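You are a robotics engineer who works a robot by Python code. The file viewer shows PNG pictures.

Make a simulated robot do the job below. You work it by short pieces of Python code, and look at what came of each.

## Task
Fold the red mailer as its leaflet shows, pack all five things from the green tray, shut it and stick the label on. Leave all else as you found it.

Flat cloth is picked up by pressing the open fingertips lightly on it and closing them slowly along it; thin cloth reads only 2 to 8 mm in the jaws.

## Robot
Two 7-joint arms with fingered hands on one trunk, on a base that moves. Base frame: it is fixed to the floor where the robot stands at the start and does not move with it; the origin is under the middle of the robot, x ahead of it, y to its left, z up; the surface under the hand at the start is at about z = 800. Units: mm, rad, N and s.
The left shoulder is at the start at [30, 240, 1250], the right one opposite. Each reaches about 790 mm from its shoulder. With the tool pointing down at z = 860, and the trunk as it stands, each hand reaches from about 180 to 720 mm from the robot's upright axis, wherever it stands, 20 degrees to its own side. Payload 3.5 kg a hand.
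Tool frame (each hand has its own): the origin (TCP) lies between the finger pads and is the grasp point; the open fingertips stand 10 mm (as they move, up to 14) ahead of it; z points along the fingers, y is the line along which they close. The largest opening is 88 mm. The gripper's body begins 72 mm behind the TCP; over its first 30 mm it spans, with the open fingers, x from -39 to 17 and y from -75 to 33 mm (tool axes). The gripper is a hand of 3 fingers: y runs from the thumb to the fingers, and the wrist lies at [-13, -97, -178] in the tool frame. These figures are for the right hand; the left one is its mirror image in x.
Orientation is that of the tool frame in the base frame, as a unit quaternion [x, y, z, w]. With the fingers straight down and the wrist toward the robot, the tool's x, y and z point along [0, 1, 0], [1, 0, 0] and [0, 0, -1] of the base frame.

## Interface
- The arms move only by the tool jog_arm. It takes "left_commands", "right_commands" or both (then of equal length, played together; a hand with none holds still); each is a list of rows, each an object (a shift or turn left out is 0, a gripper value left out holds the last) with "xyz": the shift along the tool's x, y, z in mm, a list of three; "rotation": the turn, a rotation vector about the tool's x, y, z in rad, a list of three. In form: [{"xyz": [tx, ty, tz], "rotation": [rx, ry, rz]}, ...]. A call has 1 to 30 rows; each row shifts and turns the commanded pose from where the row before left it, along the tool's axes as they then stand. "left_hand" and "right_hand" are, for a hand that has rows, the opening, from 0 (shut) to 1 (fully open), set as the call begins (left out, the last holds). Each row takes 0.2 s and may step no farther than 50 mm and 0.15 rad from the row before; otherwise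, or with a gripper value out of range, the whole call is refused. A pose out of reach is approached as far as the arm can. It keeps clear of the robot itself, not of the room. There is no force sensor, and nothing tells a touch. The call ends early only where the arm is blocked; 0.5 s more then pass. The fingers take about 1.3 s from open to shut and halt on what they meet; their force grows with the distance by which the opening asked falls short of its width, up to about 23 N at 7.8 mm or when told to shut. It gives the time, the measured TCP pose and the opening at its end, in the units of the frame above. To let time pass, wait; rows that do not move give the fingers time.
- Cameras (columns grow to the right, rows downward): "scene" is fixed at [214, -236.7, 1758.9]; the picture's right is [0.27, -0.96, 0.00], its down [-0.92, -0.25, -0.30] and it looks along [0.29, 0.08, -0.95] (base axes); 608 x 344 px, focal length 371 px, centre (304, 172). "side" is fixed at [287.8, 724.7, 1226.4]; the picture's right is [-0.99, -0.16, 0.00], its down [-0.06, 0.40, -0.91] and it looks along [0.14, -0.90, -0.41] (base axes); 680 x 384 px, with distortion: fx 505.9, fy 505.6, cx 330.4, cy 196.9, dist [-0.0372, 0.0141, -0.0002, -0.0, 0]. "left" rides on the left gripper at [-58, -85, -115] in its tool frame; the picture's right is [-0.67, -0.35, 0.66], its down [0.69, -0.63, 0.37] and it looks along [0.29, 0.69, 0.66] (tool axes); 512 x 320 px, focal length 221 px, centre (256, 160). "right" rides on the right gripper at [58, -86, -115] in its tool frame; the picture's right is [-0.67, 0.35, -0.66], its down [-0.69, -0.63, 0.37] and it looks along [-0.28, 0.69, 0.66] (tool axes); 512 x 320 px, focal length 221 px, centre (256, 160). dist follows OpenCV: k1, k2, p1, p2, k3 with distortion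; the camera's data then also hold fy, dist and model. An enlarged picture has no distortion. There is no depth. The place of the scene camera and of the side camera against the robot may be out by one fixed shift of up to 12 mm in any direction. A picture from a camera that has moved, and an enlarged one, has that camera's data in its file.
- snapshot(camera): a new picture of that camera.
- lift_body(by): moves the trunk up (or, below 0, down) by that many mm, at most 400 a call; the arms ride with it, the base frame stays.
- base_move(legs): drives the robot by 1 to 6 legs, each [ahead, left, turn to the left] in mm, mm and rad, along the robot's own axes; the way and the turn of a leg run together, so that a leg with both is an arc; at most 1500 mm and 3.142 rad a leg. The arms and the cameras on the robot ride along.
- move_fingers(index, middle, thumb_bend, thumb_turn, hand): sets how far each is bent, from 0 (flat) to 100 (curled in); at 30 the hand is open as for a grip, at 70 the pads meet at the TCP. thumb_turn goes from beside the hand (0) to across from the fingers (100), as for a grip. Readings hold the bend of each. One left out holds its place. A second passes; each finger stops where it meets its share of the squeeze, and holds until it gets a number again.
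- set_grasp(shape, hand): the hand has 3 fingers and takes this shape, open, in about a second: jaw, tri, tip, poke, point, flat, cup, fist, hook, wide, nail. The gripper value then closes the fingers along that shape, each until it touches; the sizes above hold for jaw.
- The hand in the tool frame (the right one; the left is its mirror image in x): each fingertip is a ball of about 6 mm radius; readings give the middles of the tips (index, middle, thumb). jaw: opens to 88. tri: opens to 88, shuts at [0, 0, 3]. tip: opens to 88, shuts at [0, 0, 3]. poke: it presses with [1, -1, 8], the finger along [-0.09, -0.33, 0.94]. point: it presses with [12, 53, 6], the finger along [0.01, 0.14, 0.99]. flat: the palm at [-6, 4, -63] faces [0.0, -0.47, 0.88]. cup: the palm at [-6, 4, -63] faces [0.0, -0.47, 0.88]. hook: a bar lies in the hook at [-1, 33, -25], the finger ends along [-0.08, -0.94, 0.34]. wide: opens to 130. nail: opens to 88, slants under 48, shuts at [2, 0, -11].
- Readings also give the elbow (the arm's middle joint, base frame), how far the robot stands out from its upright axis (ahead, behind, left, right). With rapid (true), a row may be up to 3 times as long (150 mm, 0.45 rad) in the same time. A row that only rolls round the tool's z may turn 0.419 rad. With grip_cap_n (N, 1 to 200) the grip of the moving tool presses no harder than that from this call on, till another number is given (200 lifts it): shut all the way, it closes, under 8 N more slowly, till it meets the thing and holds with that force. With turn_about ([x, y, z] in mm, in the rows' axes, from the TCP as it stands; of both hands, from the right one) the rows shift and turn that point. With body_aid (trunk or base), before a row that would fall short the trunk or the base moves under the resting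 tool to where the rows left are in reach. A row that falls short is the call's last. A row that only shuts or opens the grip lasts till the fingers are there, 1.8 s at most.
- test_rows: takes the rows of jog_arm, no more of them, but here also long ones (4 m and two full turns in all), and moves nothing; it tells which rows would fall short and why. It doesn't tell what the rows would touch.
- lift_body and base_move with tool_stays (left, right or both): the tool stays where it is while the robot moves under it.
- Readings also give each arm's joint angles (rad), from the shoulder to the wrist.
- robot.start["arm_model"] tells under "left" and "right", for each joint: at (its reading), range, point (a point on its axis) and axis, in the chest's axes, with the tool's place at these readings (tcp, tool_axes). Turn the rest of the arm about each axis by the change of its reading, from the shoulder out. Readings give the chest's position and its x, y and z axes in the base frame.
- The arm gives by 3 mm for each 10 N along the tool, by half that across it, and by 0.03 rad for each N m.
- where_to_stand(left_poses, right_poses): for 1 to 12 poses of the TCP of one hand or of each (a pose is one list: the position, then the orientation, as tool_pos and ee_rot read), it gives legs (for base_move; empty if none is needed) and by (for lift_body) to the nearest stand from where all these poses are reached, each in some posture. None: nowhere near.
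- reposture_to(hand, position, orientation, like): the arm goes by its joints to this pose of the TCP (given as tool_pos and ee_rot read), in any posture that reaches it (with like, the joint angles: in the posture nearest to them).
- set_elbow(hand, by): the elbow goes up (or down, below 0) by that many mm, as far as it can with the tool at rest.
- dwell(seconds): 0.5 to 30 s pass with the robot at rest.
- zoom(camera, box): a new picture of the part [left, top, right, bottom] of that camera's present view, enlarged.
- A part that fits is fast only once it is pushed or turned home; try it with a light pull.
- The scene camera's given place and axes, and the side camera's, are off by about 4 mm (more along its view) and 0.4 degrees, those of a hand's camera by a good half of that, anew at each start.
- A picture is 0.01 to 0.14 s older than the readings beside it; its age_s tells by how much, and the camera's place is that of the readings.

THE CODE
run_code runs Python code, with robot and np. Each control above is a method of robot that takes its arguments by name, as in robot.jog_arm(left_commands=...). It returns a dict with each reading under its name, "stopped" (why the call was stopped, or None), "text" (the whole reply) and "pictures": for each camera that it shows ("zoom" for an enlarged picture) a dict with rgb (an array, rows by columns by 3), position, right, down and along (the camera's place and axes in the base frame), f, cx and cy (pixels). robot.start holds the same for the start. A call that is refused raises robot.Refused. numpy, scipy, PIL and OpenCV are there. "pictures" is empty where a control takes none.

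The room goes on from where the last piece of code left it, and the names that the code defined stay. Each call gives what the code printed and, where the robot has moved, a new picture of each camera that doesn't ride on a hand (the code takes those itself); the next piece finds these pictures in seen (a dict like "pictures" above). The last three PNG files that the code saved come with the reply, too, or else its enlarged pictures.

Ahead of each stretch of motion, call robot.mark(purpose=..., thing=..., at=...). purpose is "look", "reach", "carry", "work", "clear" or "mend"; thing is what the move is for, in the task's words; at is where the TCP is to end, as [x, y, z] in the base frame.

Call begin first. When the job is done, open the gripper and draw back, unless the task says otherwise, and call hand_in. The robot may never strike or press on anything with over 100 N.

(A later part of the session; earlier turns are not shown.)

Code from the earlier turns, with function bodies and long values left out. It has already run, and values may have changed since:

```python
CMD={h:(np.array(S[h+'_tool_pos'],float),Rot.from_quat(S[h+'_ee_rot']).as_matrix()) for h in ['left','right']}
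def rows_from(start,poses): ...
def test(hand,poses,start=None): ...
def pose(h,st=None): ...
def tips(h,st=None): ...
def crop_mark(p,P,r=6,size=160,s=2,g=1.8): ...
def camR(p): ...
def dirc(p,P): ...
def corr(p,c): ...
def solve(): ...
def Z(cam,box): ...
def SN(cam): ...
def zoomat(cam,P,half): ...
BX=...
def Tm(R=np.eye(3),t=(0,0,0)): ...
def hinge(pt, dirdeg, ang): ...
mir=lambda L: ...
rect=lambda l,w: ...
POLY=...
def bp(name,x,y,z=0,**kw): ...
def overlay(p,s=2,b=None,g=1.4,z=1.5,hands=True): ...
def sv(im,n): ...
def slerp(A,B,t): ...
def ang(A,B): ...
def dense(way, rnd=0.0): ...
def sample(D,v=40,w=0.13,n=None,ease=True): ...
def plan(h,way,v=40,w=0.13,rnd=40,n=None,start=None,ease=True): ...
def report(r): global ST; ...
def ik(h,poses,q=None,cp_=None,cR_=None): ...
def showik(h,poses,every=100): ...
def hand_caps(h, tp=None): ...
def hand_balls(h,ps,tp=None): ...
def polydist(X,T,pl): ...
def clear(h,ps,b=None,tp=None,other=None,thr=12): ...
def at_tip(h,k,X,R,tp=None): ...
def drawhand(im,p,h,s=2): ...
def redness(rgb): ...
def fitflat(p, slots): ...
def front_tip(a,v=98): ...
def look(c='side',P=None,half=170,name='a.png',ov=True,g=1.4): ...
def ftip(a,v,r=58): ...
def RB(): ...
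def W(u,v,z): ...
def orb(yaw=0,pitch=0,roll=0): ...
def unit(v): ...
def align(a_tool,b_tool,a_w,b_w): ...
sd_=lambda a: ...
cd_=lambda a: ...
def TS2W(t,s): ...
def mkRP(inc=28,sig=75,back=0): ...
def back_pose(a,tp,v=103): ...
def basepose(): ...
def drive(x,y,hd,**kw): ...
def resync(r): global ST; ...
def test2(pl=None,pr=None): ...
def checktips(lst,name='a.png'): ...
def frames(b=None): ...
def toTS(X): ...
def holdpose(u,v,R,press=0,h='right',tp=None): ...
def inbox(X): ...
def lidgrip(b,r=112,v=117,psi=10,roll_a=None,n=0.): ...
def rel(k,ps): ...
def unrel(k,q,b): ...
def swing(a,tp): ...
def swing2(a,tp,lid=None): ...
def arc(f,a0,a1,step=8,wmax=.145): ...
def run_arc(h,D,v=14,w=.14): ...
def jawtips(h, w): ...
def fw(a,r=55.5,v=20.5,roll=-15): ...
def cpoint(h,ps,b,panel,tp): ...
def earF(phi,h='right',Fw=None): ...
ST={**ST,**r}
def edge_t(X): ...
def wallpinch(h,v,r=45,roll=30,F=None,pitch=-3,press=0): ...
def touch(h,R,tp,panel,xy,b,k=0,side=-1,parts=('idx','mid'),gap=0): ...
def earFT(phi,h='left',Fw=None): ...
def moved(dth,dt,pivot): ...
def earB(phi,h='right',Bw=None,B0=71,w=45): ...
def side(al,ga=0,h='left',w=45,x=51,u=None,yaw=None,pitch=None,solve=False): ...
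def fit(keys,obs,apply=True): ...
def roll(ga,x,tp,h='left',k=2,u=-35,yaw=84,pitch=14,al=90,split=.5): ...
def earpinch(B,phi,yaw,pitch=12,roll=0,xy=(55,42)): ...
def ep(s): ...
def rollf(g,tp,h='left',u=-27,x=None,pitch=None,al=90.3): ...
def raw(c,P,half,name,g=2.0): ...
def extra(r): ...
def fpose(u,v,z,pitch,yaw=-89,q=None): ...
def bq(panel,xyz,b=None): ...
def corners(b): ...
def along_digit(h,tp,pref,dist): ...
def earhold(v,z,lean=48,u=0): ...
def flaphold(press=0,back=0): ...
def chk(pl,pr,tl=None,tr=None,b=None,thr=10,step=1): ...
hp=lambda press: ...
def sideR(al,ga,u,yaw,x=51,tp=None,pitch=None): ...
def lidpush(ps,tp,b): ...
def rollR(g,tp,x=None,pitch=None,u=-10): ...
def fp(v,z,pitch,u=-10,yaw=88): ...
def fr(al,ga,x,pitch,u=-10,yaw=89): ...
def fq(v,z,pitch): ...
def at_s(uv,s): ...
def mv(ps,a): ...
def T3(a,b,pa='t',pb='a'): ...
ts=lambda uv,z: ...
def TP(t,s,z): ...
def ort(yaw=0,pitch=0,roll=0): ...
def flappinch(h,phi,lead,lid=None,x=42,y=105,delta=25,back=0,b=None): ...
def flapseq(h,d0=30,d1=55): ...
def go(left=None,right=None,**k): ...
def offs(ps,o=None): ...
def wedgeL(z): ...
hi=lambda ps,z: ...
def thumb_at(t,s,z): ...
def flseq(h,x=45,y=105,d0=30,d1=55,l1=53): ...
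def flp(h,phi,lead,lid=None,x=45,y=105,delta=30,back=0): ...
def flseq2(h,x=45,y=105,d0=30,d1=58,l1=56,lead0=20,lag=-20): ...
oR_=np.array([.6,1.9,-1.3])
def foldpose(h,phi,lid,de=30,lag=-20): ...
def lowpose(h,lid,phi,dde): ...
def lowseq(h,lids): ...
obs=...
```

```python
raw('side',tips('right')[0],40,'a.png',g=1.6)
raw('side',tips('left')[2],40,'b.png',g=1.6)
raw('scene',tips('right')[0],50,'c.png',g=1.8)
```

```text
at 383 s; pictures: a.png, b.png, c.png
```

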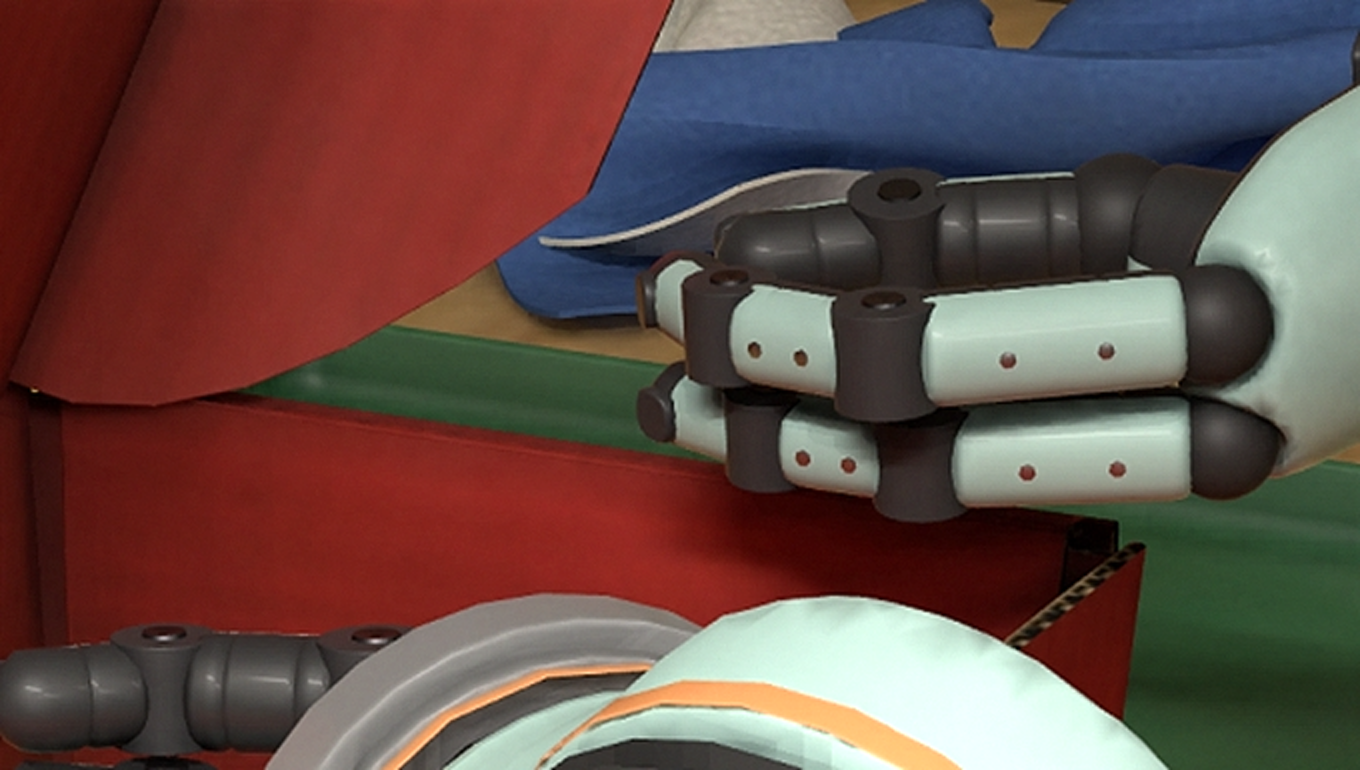

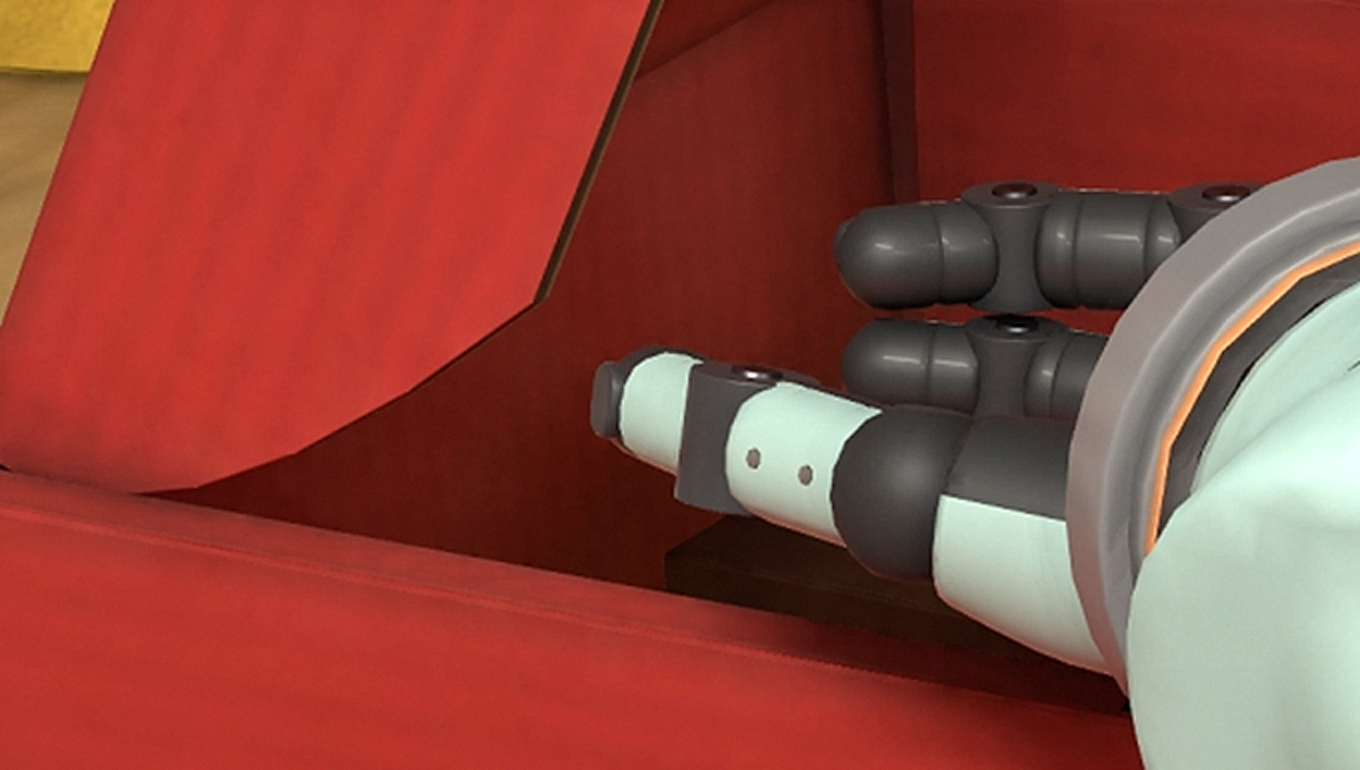

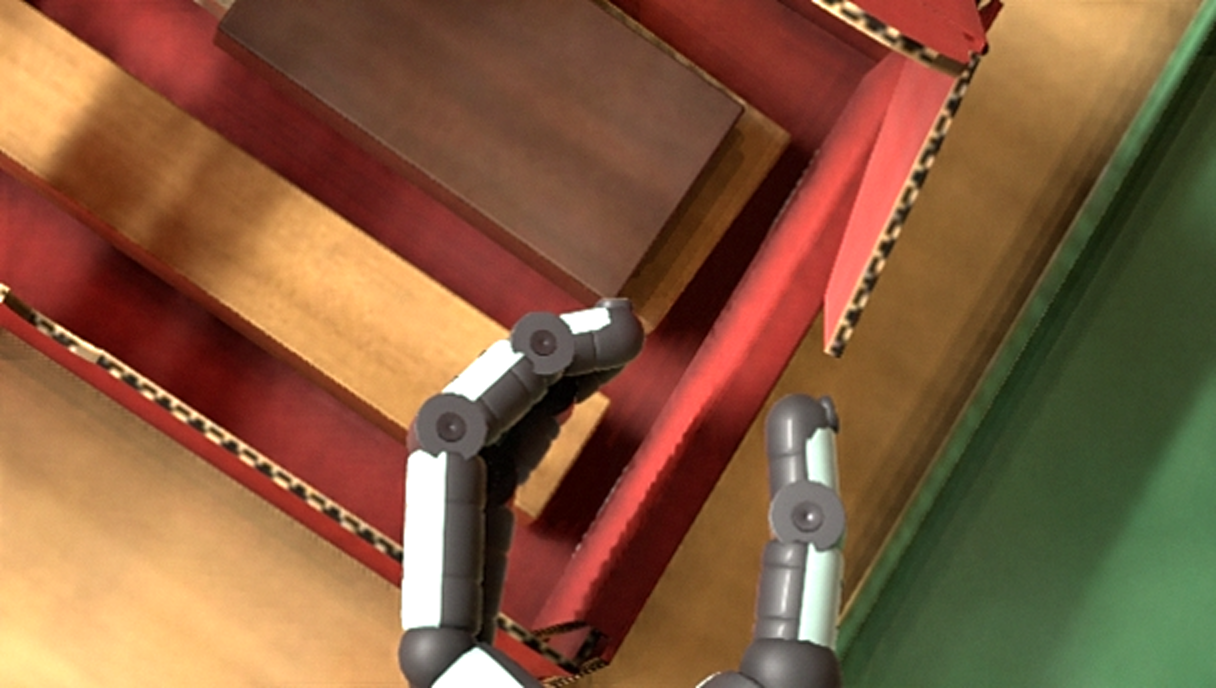

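```python
ub=RB()[:,0];vb=RB()[:,1]
def lid_of(a): return 90+(90-BX['B'])-a
TL88=np.array([[-5,49,2],[9,50,3],[0,-50,1.]])
def lidpress(a,x=40,v=57,press=0,yaw=-87.1,pitch=0.6,roll=0,tp=TL88):
    T=frames({**BX,'lid':lid_of(a)})['lid'];R=orb(yaw,pitch,roll)
    X=(T@np.array([x,0,-(7.7-press),1]))[:3];P=X-R@tp[0];P=P+vb*(v-inbox(P)[1]);return (P,R)
def tuckpinch(a,th,lead,x=42,v=5,de=30,back=0):
    b={**BX,'lid':lid_of(a)};X=(frames({**b,'tuck':th})['tuck']@np.array([x,v,0,1.]))[:3]
    A=frames({**b,'tuck':th+lead})['tuck'][:3,:3];z=-cd_(de)*A[:,0]+sd_(de)*A[:,1];y=-A[:,2];R=np.stack([np.cross(y,z),y,z],1)
    return (X-R@np.array([0,0,2.5+back]),R)
for a in(70,68,64,58,45,30,20,0):
    ps=lidpress(a);T=np.linalg.inv(frames({**BX,'lid':lid_of(a)})['lid'])
    X,r_,N=hand_balls('left',ps,TL88);m=np.array([not n.endswith('3') for n in N]);Tt=frames({**BX,'lid':lid_of(min(a,68))})
    dd={k:(polydist(X[m],Tt[k],POLY[k])-r_[m]) for k in('lid','flL','tuck')}
    print(a,inbox(ps[0]),[(T@np.r_[ps[0]+ps[1]@t,1])[:3].round(1) for t in TL88],{k:(N[m][d.argmin()],round(d.min(),1)) for k,d in dd.items()})
for a,th,le in[(58,0,22),(58,20,12),(58,45,-2),(58,70,-16),(57,88,-26)]:
    ps=tuckpinch(a,th,le);print(a,th,inbox(ps[0]),RB().T@ps[1][:,2],'wrist',inbox(ps[0]+ps[1]@[-13,-97,-178]),clear('right',ps,{'lid':lid_of(a),'tuck':th},jawtips('right',3),other=('left',lidpress(a),TL88),thr=30))
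```

```text
70 [ 76.13  57.   116.12] [array([40. ,  7.8, -7.7]), array([ 34.3,   7.5, -20.5]), array([ 40. , 106.9,  -7.7])] {'lid': (np.str_('idx2'), np.float64(5.0)), 'flL': (np.str_('th2'), np.float64(8.6)), 'tuck': (np.str_('cam'), np.float64(15.7))}
68 [ 74.73  57.   115.87] [array([40. ,  7.8, -7.7]), array([ 33.8,   7.5, -20.3]), array([ 40. , 106.9,  -7.7])] {'lid': (np.str_('idx2'), np.float64(3.6)), 'flL': (np.str_('th2'), np.float64(7.3)), 'tuck': (np.str_('cam'), np.float64(15.8))}
64 [ 71.96  57.   115.23] [array([40. ,  7.8, -7.7]), array([ 33. ,   7.5, -19.9]), array([ 40. , 106.9,  -7.7])] {'lid': (np.str_('idx2'), np.float64(4.6)), 'flL': (np.str_('th2'), np.float64(8.6)), 'tuck': (np.str_('cam'), np.float64(15.8))}
58 [ 67.9  57.  113.9] [array([40. ,  7.8, -7.7]), array([ 31.7,   7.5, -19.1]), array([ 40. , 106.9,  -7.7])] {'lid': (np.str_('idx2'), np.float64(5.9)), 'flL': (np.str_('th2'), np.float64(10.4)), 'tuck': (np.str_('cam'), np.float64(19.6))}
45 [ 59.73  57.   109.63] [array([40. ,  7.8, -7.7]), array([ 29.4,   7.5, -16.9]), array([ 40. , 106.9,  -7.7])] {'lid': (np.str_('idx2'), np.float64(8.7)), 'flL': (np.str_('th2'), np.float64(14.1)), 'tuck': (np.str_('cam'), np.float64(38.7))}
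30 [ 51.78  57.   102.57] [array([40. ,  7.8, -7.7]), array([ 27.4,   7.5, -13.9]), array([ 40. , 106.9,  -7.7])] {'lid': (np.str_('idx2'), np.float64(11.2)), 'flL': (np.str_('th2'), np.float64(17.5)), 'tuck': (np.str_('cam'), np.float64(65.5))}
20 [47.62 57.   96.82] [array([40. ,  7.8, -7.7]), array([ 26.5,   7.5, -11.6]), array([ 40. , 106.9,  -7.7])] {'lid': (np.str_('idx2'), np.float64(12.5)), 'flL': (np.str_('th2'), np.float64(19.2)), 'tuck': (np.str_('cam'), np.float64(83.2))}
0 [42.57 57.   83.6 ] [array([40. ,  7.8, -7.7]), array([26. ,  7.5, -6.7]), array([ 40. , 106.9,  -7.7])] {'lid': (np.str_('mid2'), np.float64(13.4)), 'flL': (np.str_('th2'), np.float64(20.8)), 'tuck': (np.str_('idx2'), np.float64(103.8))}
58 0 [-23.44   3.75 238.51] [ 0.7   0.5  -0.51] wrist [-199.91  -96.51  246.82] tuck:idx3 -1.5
58 20 [-34.47   3.75 228.43] [ 0.78  0.5  -0.38] wrist [-209.7   -96.51  205.97] tuck:idx3 -0.8
58 45 [-42.45   3.75 211.63] [ 0.84  0.5  -0.22] wrist [-210.17  -96.51  156.15] lid:mid3 30.0; tuck:mid3 -0.4
58 70 [-42.67   3.75 193.04] [ 0.86  0.5  -0.06] wrist [-196.73  -96.51  106.58] lid:mid3 27.6; tuck:mid3 -2.0
57 88 [-39.8    3.75 178.39] [0.86 0.5  0.08] wrist [-178.43  -96.51   68.89] lid:mid3 26.4; tuck:mid3 -3.4
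at 383 s; pictures: none, as the robot has not moved
```

```python
cl=CMD['left'];cr=CMD['right'];VL=52
Lp=lambda a,press=0,x=40:offs(lidpress(a,x=x,v=VL,press=press),np.array([-.5,-1.5,-1.5]))
Rl=Lp(68)[1]
wl=[(cl[0]-16*ub+18*vb+[0,0,6],cl[1]),(W(-32,195,130),slerp(cl[1],Rl,.35)),(W(65,200,138),slerp(cl[1],Rl,.8)),(W(94,130,128),Rl),(Lp(68,-16)[0]+6*vb,Rl),Lp(68,-4)]
pl=plan('left',wl,v=36,w=.13,rnd=30)
preT=offs(tuckpinch(58,0,22,back=62),oR_)
wr=[(cr[0]-45*ub-6*vb+[0,0,14],slerp(cr[1],preT[1],.08)),(W(-95,-70,200),slerp(cr[1],preT[1],.6)),preT]
pr=plan('right',wr,v=36,w=.13,rnd=30,n=len(pl))
print(len(pl),len(pr),np.degrees(ang(cr[1],preT[1])))
for i,(a_,b_) in enumerate(zip(pl,pr)):
    tl=jawtips('left',min(88,28+13*i)) if i<5 else TL88
    s1=clear('left',a_,None,tl,other=('right',b_,jawtips('right',28)),thr=16);s2=clear('right',b_,None,jawtips('right',28),thr=16)
    if s1 or s2:print(i,inbox(a_[0]),s1,'|',s2)
print(clear('right',preT,{'lid':lid_of(58)},jawtips('right',28),thr=30))
print(test2(pl+[Lp(58)],pr+[tuckpinch(58,0,22)]))
print(test2(pl[::2]+[Lp(58),Lp(58),Lp(58),Lp(40),Lp(20)],pr[::2]+[tuckpinch(58,0,22),tuckpinch(58,45,-2),tuckpinch(57,88,-26)]))
```

```text
16 16 110.98754097780734
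5 [-14.62 194.37 130.96] flL:mid2 12.2 | 
6 [  1.68 196.74 132.78] flL:mid2 14.7 | 
11 [ 82.03 158.9  132.13] lid:idx3 12.0; flL:idx3 13.7 | 
14 [ 87.49  59.06 119.84] lid:th3 13.2; flL:th3 14.9 | 
15 [ 78.43  50.42 115.87] lid:th3 3.3; tuck:cam 9.1; flL:th3 9.2 | 
tuck:mid3 19.0
every row is in reach
every row is in reach
at 383 s; pictures: scene, side
```

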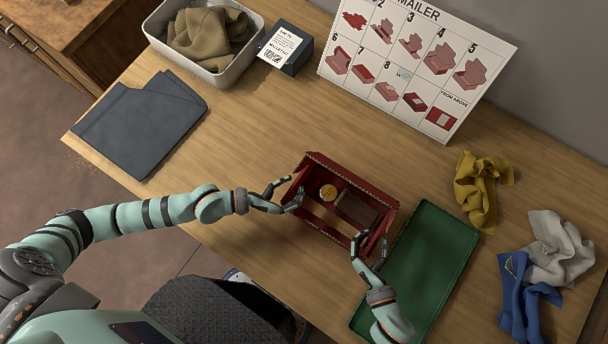

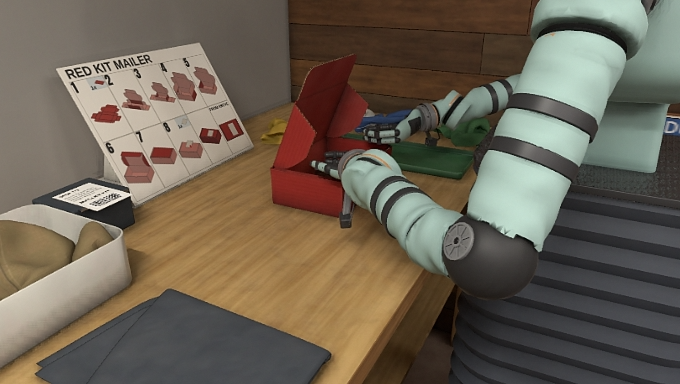

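```python
VL=55
wl=[(cl[0]-18*ub+18*vb+[0,0,6],cl[1]),(W(-34,203,130),slerp(cl[1],Rl,.35)),(W(67,208,138),slerp(cl[1],Rl,.8)),(W(97,132,128),Rl),(Lp(68,-16)[0]+6*vb,Rl),Lp(68,-5)]
pl=plan('left',wl,v=36,w=.13,rnd=30)
pr=plan('right',wr,v=36,w=.13,rnd=30,n=len(pl))
robot.mark(purpose='reach',thing='lid (left hand) and its front tuck (right hand)',at=preT[0].tolist())
r=go(left=pl,right=pr,lh=1.0)
print(ST['left_fingertips'],ST['right_fingertips'])
T=np.linalg.inv(frames()['lid']);print([(T@np.r_[x,1])[:3] for x in tips('left')])
look('scene',W(20,0,110),175,'a.png');look('side',W(30,0,150),160,'b.png')
look('left',W(60,90,100),130,'c.png',g=1.7)
```

```text
left pos [ 530.9 -239.1  919.2] err [-0.25  1.64  2.96] rot [-0.004, -0.001, -0.003] w 80.5 bend [31.0, 30.0, 34.0, 98.0] elbow [381.5, 70.3, 1101.7]
right pos [ 367.  -270.7 1067.4] err [-0.56 -1.29 -1.37] rot [-0.001, 0.004, 0.002] w 28.4 bend [58.0, 58.0, 56.0, 100.0] elbow [-78.1, -279.5, 928.1]
t 386.5 chest [-6.3, -65.6, 1230.9]
[[-4.7, 50.1, 1.7], [10.0, 50.0, 2.9], [-0.2, -50.1, 1.6]] [[5.1, 20.2, 3.8], [-8.8, 19.3, 3.5], [0.8, -21.0, 1.5]]
[array([ 41.97,   4.62, -12.98]), array([ 35.36,   5.4 , -26.14]), array([ 40.88, 104.91, -12.28])]
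at 388 s; pictures: scene, side, a.png, b.png, c.png
```

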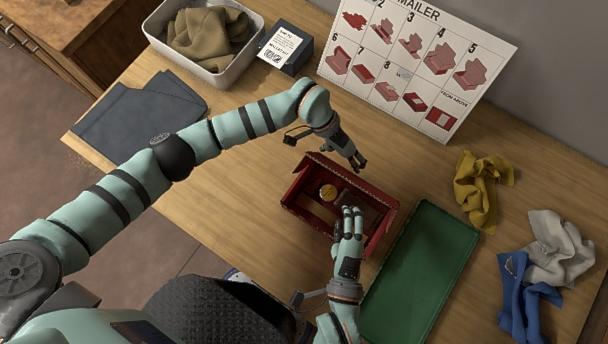

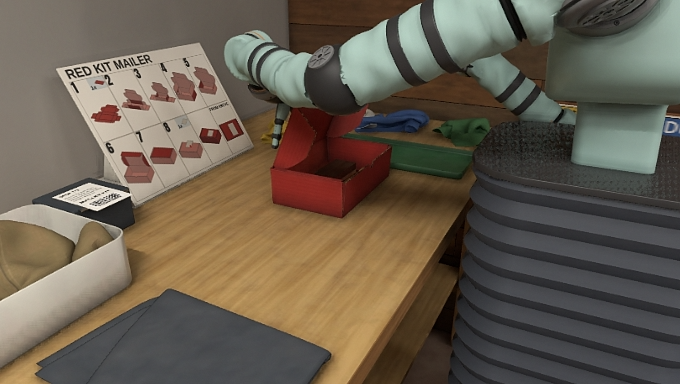

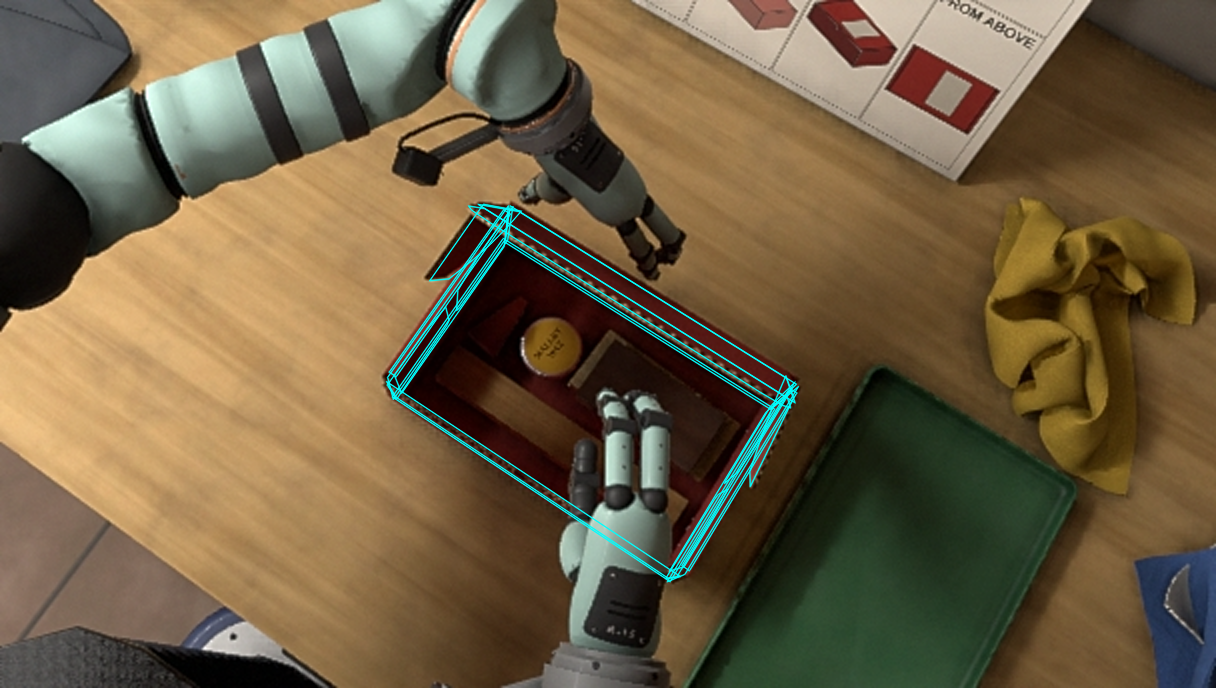

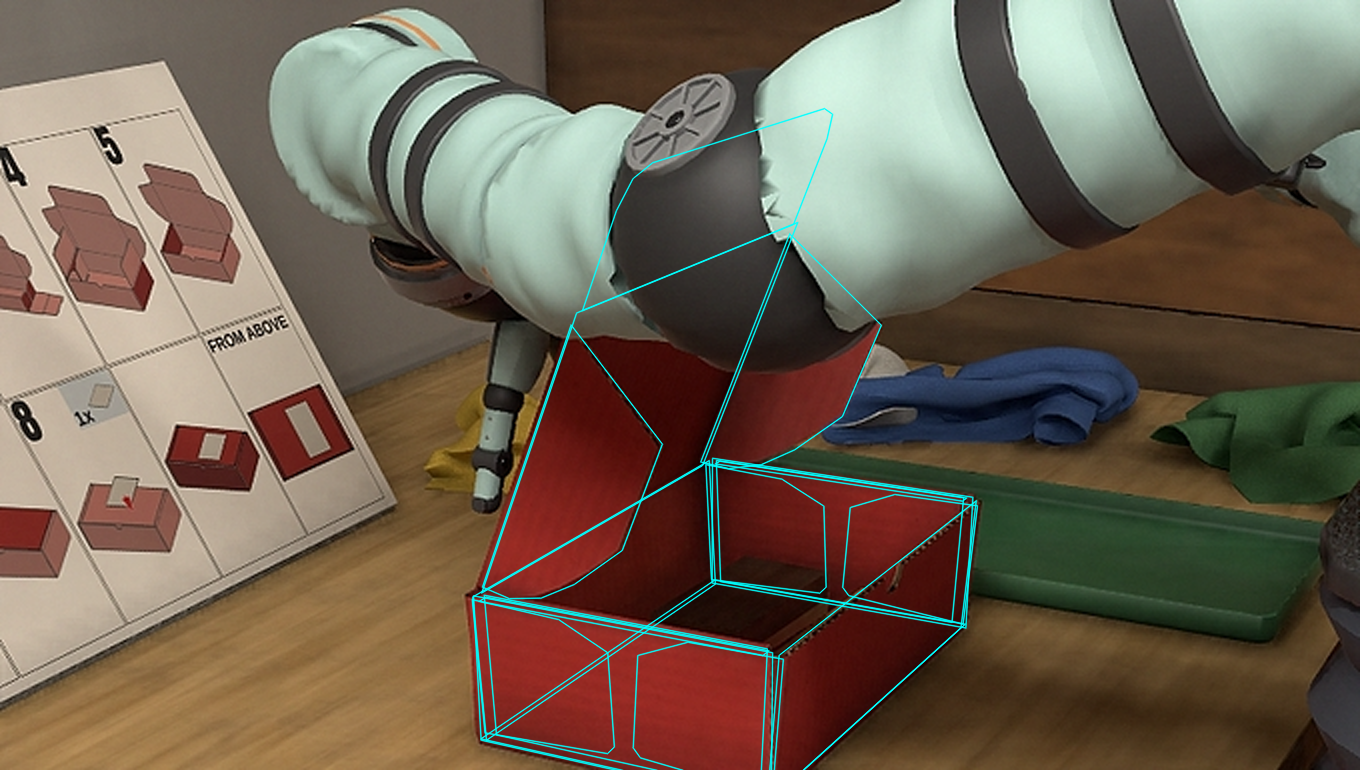

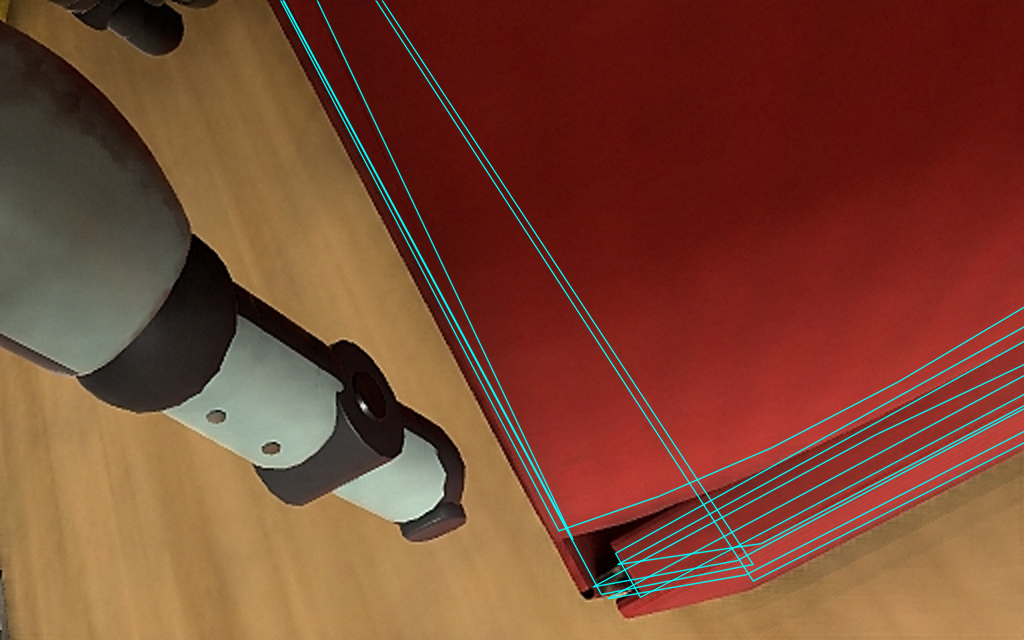

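```python
pl=[Lp(68,-1.5),Lp(65,0,39.5),Lp(62,0,39),Lp(59.5,0,38.5),Lp(58,0,38)]
robot.mark(purpose='work',thing='press the lid down with its flaps inside',at=pl[-1][0].tolist())
r=go(left=pl)
BX.update(lid=lid_of(58),flL=86,flR=86)
T=np.linalg.inv(frames()['lid']);print([(T@np.r_[x,1])[:3] for x in tips('left')])
look('scene',W(20,0,110),175,'a.png',ov=False);look('side',W(30,0,110),130,'b.png',ov=False)
look('right',None,None,'c.png',g=1.7)
```

```text
left pos [ 521.8 -236.8  914.1] err [0.52 0.67 3.39] rot [-0.006, -0.001, -0.003] w 79.9 bend [31.0, 30.0, 34.0, 98.0] elbow [378.9, 79.7, 1091.0]
right pos [ 367.1 -270.9 1067.1] err [-0.46 -1.49 -1.67] rot [-0.002, 0.003, 0.001] w 28.4 bend [58.0, 58.0, 56.0, 100.0] elbow [-78.1, -279.5, 928.1]
t 389.7 chest [-6.2, -65.7, 1231.0]
[array([40.07,  5.36, -9.94]), array([ 31.07,   4.71, -21.24]), array([ 38.42, 105.32, -10.18])]
at 391 s; pictures: scene, side, a.png, b.png, c.png
```

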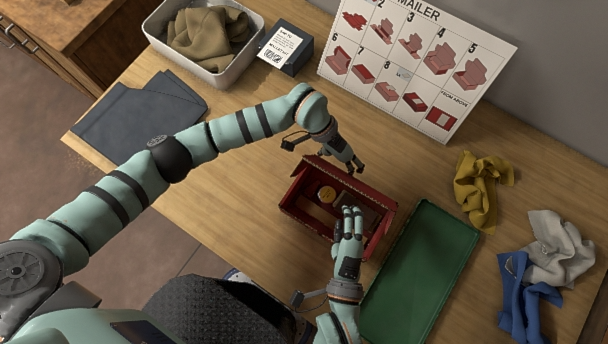

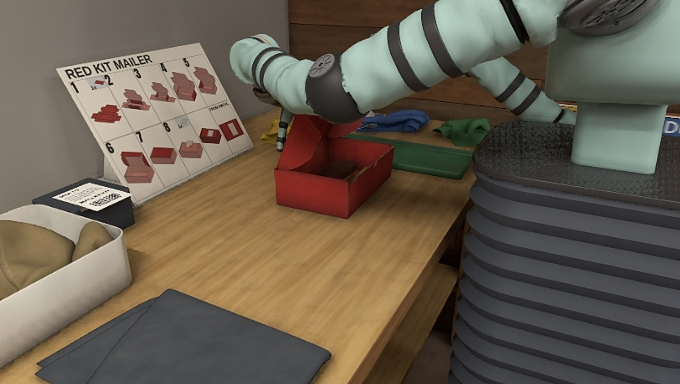

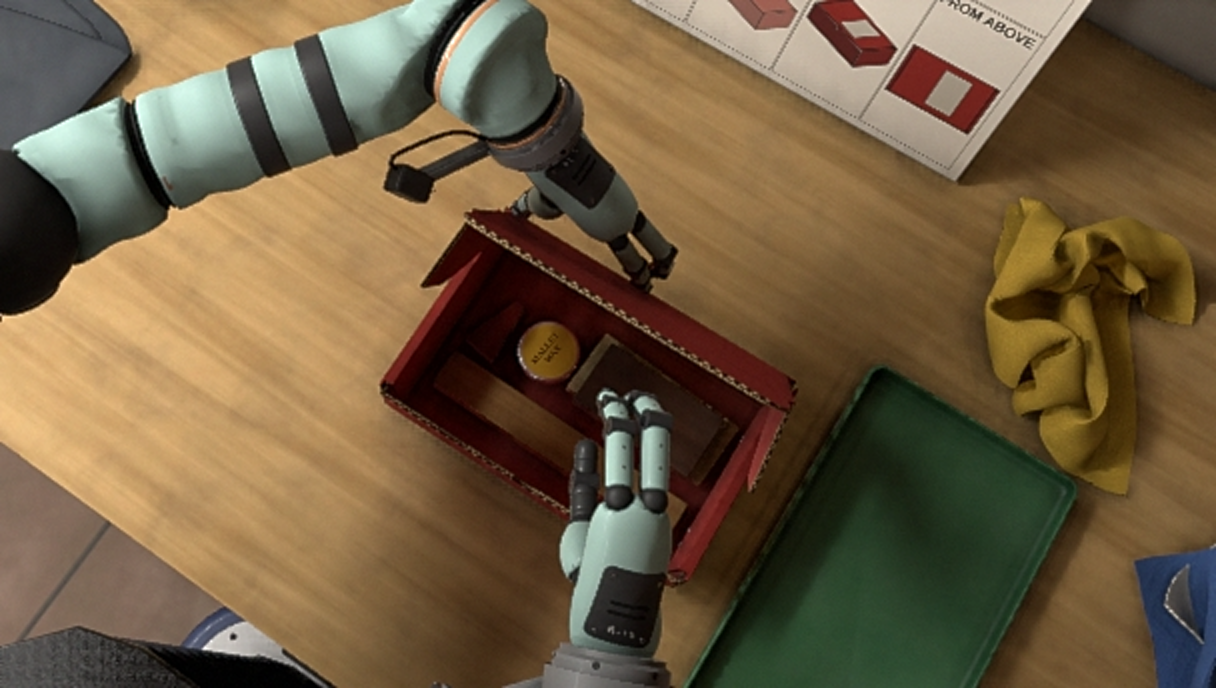

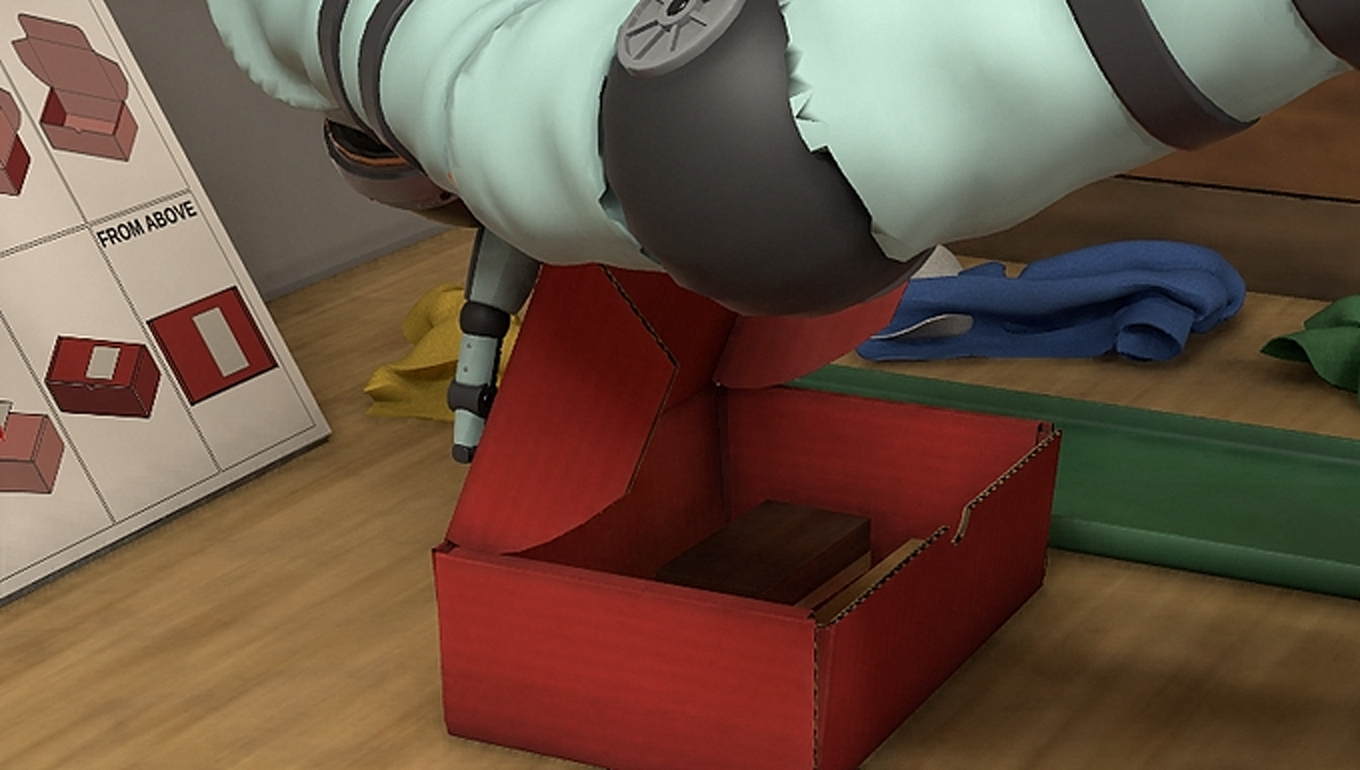

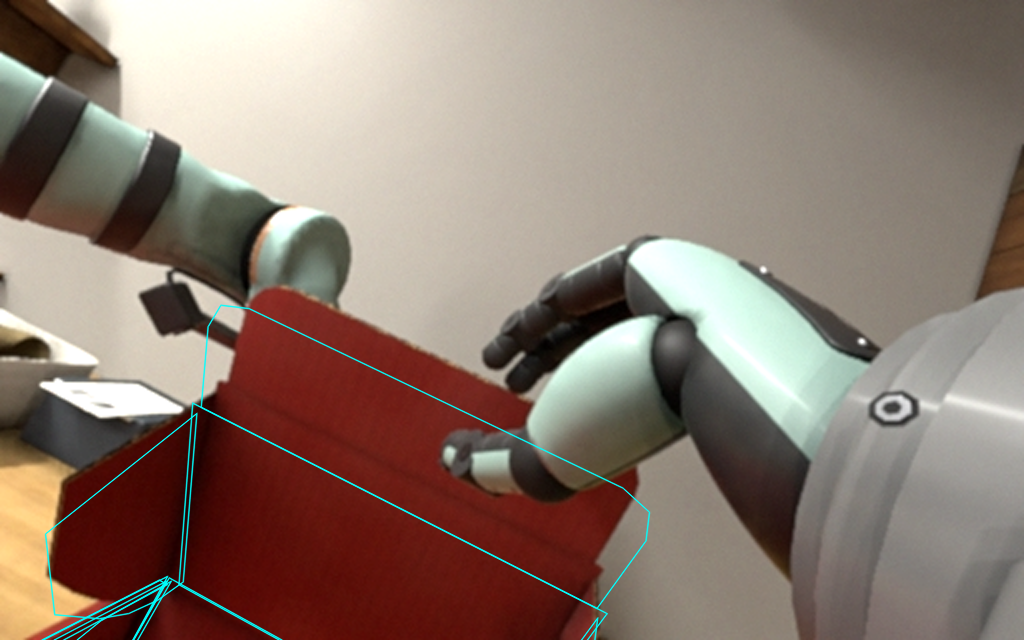

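```python
BX.update(lid=26,flL=82,flR=82)
obs=[('b','flL',(63,-120,0),(678,367)),('b','flL',(63,-64,0),(629,494)),('b','oL',(74,-77.5,-1.5),(433,552)),('b','base',(77.5,124.2,-1.5),(446,733)),('b','oL',(74,77.5,-1.5),(812,621)),('b','base',(-77.5,-124.2,-1.5),(1045,583)),
('a','flL',(63,-120,0),(421,287)),('a','flR',(63,120,0),(750,491)),('a','oL',(74,77.5,-1.5),(380,387)),('a','oR',(74,-77.5,-1.5),(681,582)),('a','oR',(74,77.5,-1.5),(799,388)),
('c','lid',(150,112.5,1.5),(218,382)),('c','lid',(150,-112.5,1.5),(601,567)),('c','flL',(63,-120,0),(63,480)),('c','flL',(63,-64,0),(47,575))]
fit(['x','y','th','lid','flL','flR','B'],obs)
print('a',180-BX['B']-BX['lid'])
T=np.linalg.inv(frames()['lid']);print([(T@np.r_[x,1])[:3] for x in tips('left')])
look('scene',W(20,0,110),175,'a.png');raw('side',W(60,112,85),40,'b.png',g=1.6)
look('right',W(10,0,220),190,'c.png',g=1.7)
```

```text
{'x': 434.1, 'y': -264.3, 'th': -0.2925, 'lid': 24.0, 'flL': 80.1, 'flR': 81.2, 'B': 88.3} res mm [0.5 1.8 1.7 1.9 0.9 2.9 3.4 0.7 1.3 5.4 1.5 1.2 3.3 1.7 1.3]
a 67.76089471835067
[array([38.57,  2.84, -9.23]), array([ 31.62,   1.8 , -21.87]), array([ 35.95, 102.73, -12.3 ])]
at 395 s; pictures: a.png, b.png, c.png
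```

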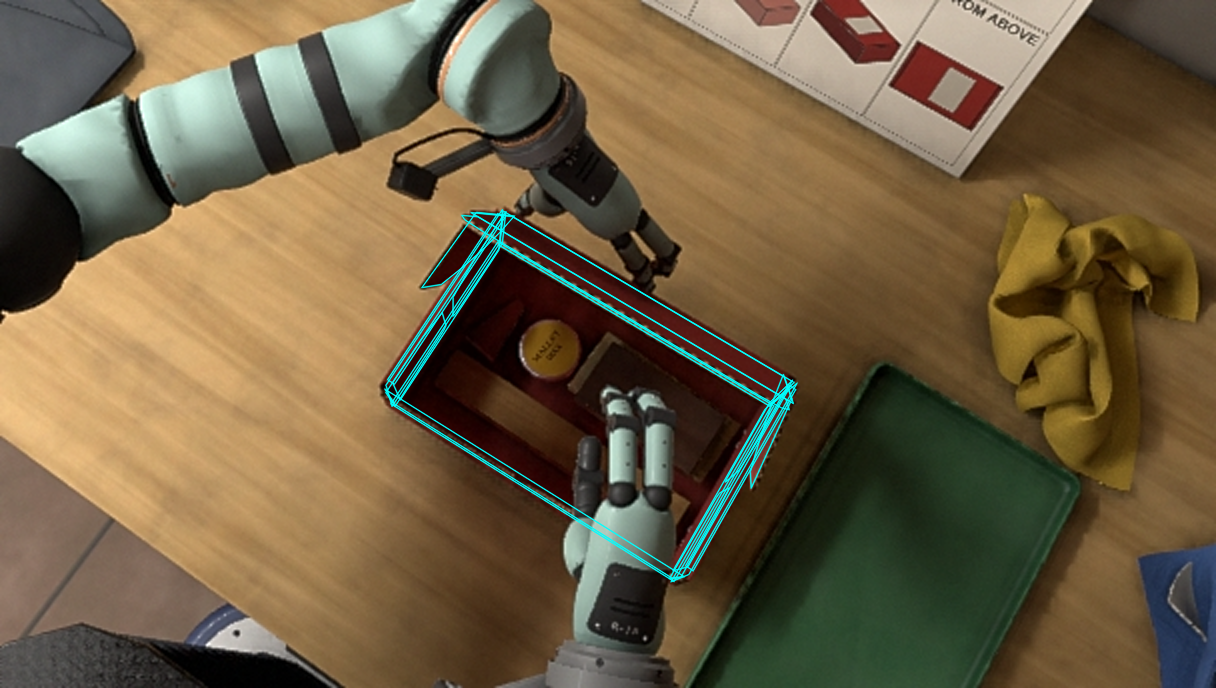

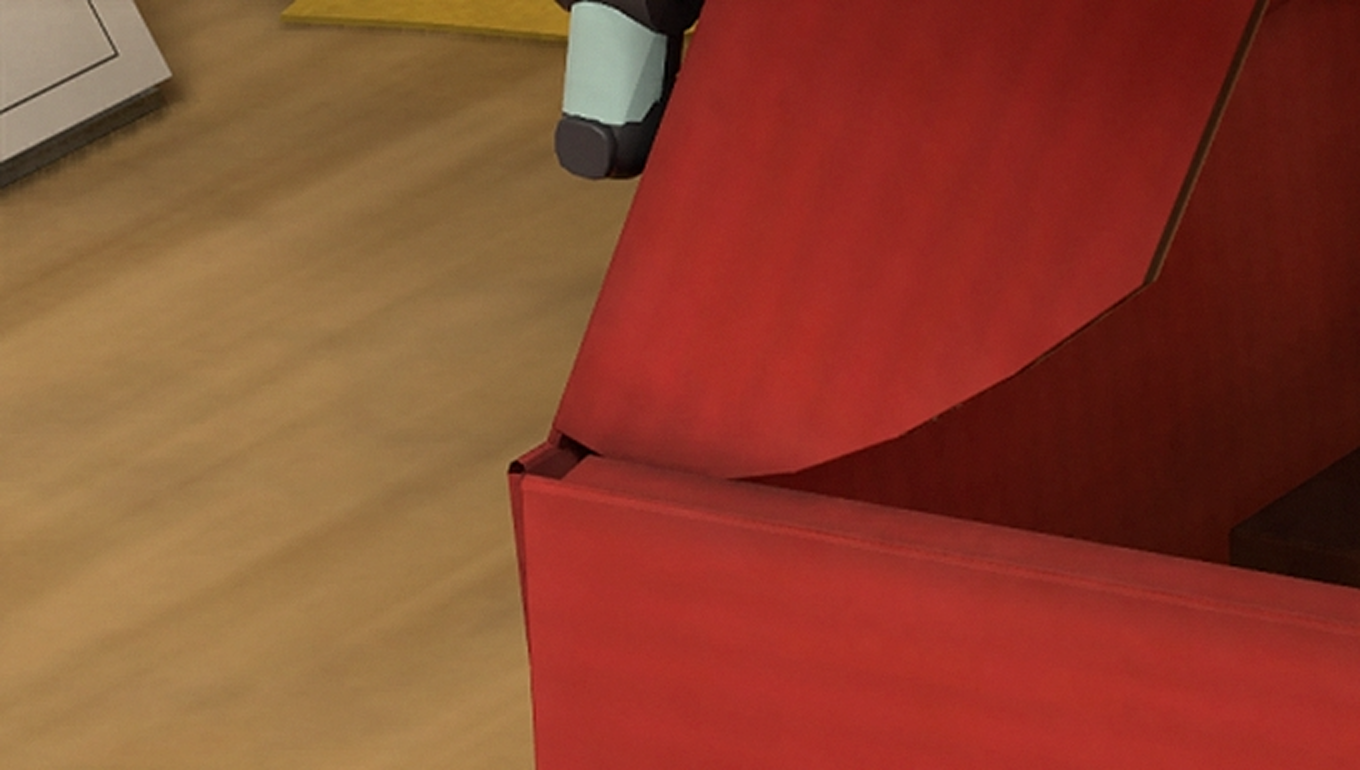

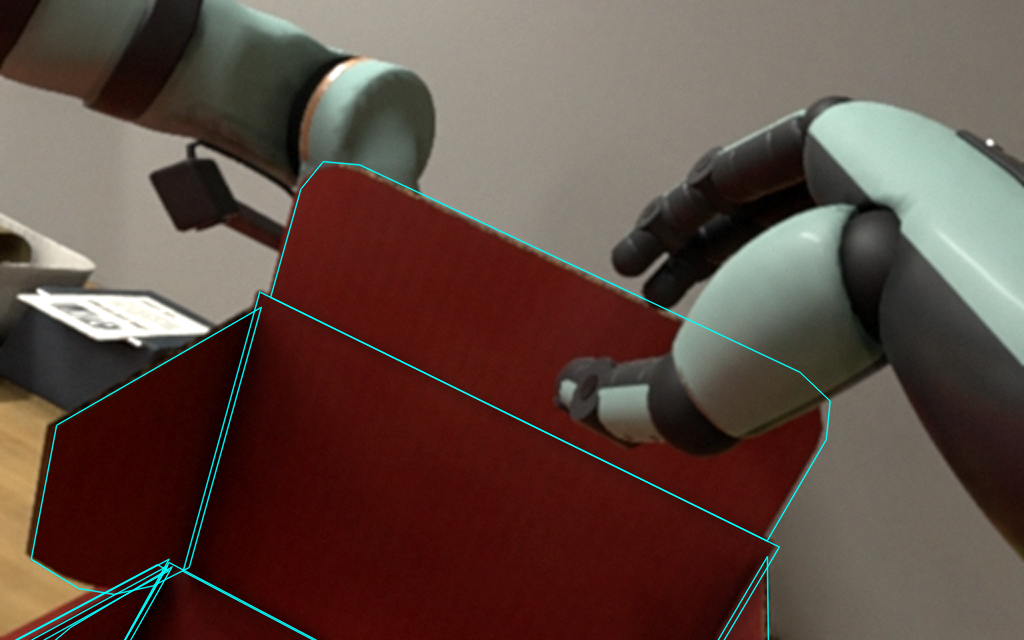

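```python
ub=RB()[:,0];vb=RB()[:,1]
A0=180-BX['B']-BX['lid']
oR2=np.array([.6,1.5,1.2])
g0=tuckpinch(A0-0.5,0,22,x=42)
g1=(tuckpinch(A0-0.5,0,22,x=82)[0],g0[1])
g2=(tuckpinch(A0-7,0,22,x=84)[0],g0[1])
pr=plan('right',[offs(g2,oR2),offs(g1,oR2),offs(g0,oR2)],v=18,w=.1,rnd=12)
for i,p in enumerate(pr):
    q=offs(p,-oR2);print(i,inbox(q[0]),clear('right',q,None,None,other=('left',pose('left'),None),thr=20))
print(test2(None,pr))
```

```text
0 [-56.13 -18.33 270.68] 
1 [-45.66  -6.07 275.86] tuck:mid3 18.6
2 [-32.84   2.86 281.71] tuck:mid3 11.7
3 [-16.9    3.75 286.72] tuck:mid3 13.4
4 [ -6.18   3.75 274.95] tuck:mid3 10.3
5 [  0.37   3.75 259.33] tuck:idx3 8.7
6 [  2.98   3.75 253.08] tuck:idx3 8.7
every row is in reach
at 398 s; pictures: scene, side
```

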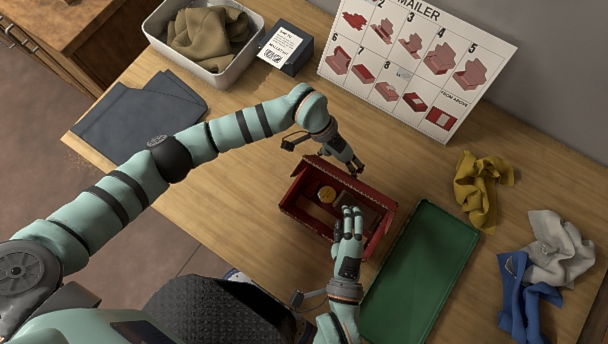

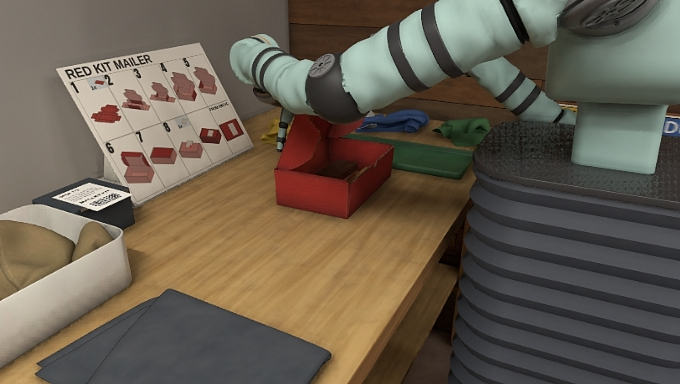

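```python
g3=(tuckpinch(A0-3,0,22,x=42)[0],g0[1]);g4=(tuckpinch(A0-4.5,0,22,x=42)[0],g0[1]);g5=(tuckpinch(A0-6,0,22,x=42)[0],g0[1])
pr=plan('right',[offs(g2,oR2),offs(g1,oR2),offs((tuckpinch(A0-1.5,0,22,x=54)[0],g0[1]),oR2),offs(g3,oR2)],v=18,w=.1,rnd=10)
robot.mark(purpose='reach',thing="lid's front tuck",at=g5[0].tolist())
r=go(right=pr,quiet=True);print(inbox(pose('right')[0]),inbox(g3[0]))
r=go(right=[offs(g4,oR2),offs(g5,oR2)],rh=0,grip_cap_n=18,quiet=True)
r=go(right=[offs(g5,oR2)],rh=0)
print(ST['right_fingertips'])
BX['lid']=lid_of(A0-5)
look('scene',W(20,0,110),175,'a.png',ov=False);raw('side',W(30,60,110),110,'b.png',g=1.6)
look('right',None,None,'c.png',g=1.7,ov=False)
```

```text
[ -6.79   5.81 248.2 ] [ -4.73   3.75 249.61]
left pos [ 522.1 -236.4  914.2] err [0.82 1.07 3.49] rot [-0.004, -0.001, -0.003] w 79.6 bend [31.0, 30.0, 36.0, 97.0] elbow [378.6, 79.3, 1091.9]
right pos [ 422.7 -257.  1046.5] err [ 0.09 -1.75  0.3 ] rot [0.001, 0.003, 0.0] w 15.1 bend [57.0, 59.0, 68.0, 100.0] elbow [-8.4, -362.4, 933.7]
t 400.9 chest [-6.4, -66.1, 1230.0]
[[5.1, 20.2, 3.8], [-9.0, 16.9, 3.7], [-0.2, -7.3, 1.9]]
at 403 s; pictures: scene, side, a.png, b.png, c.png
```

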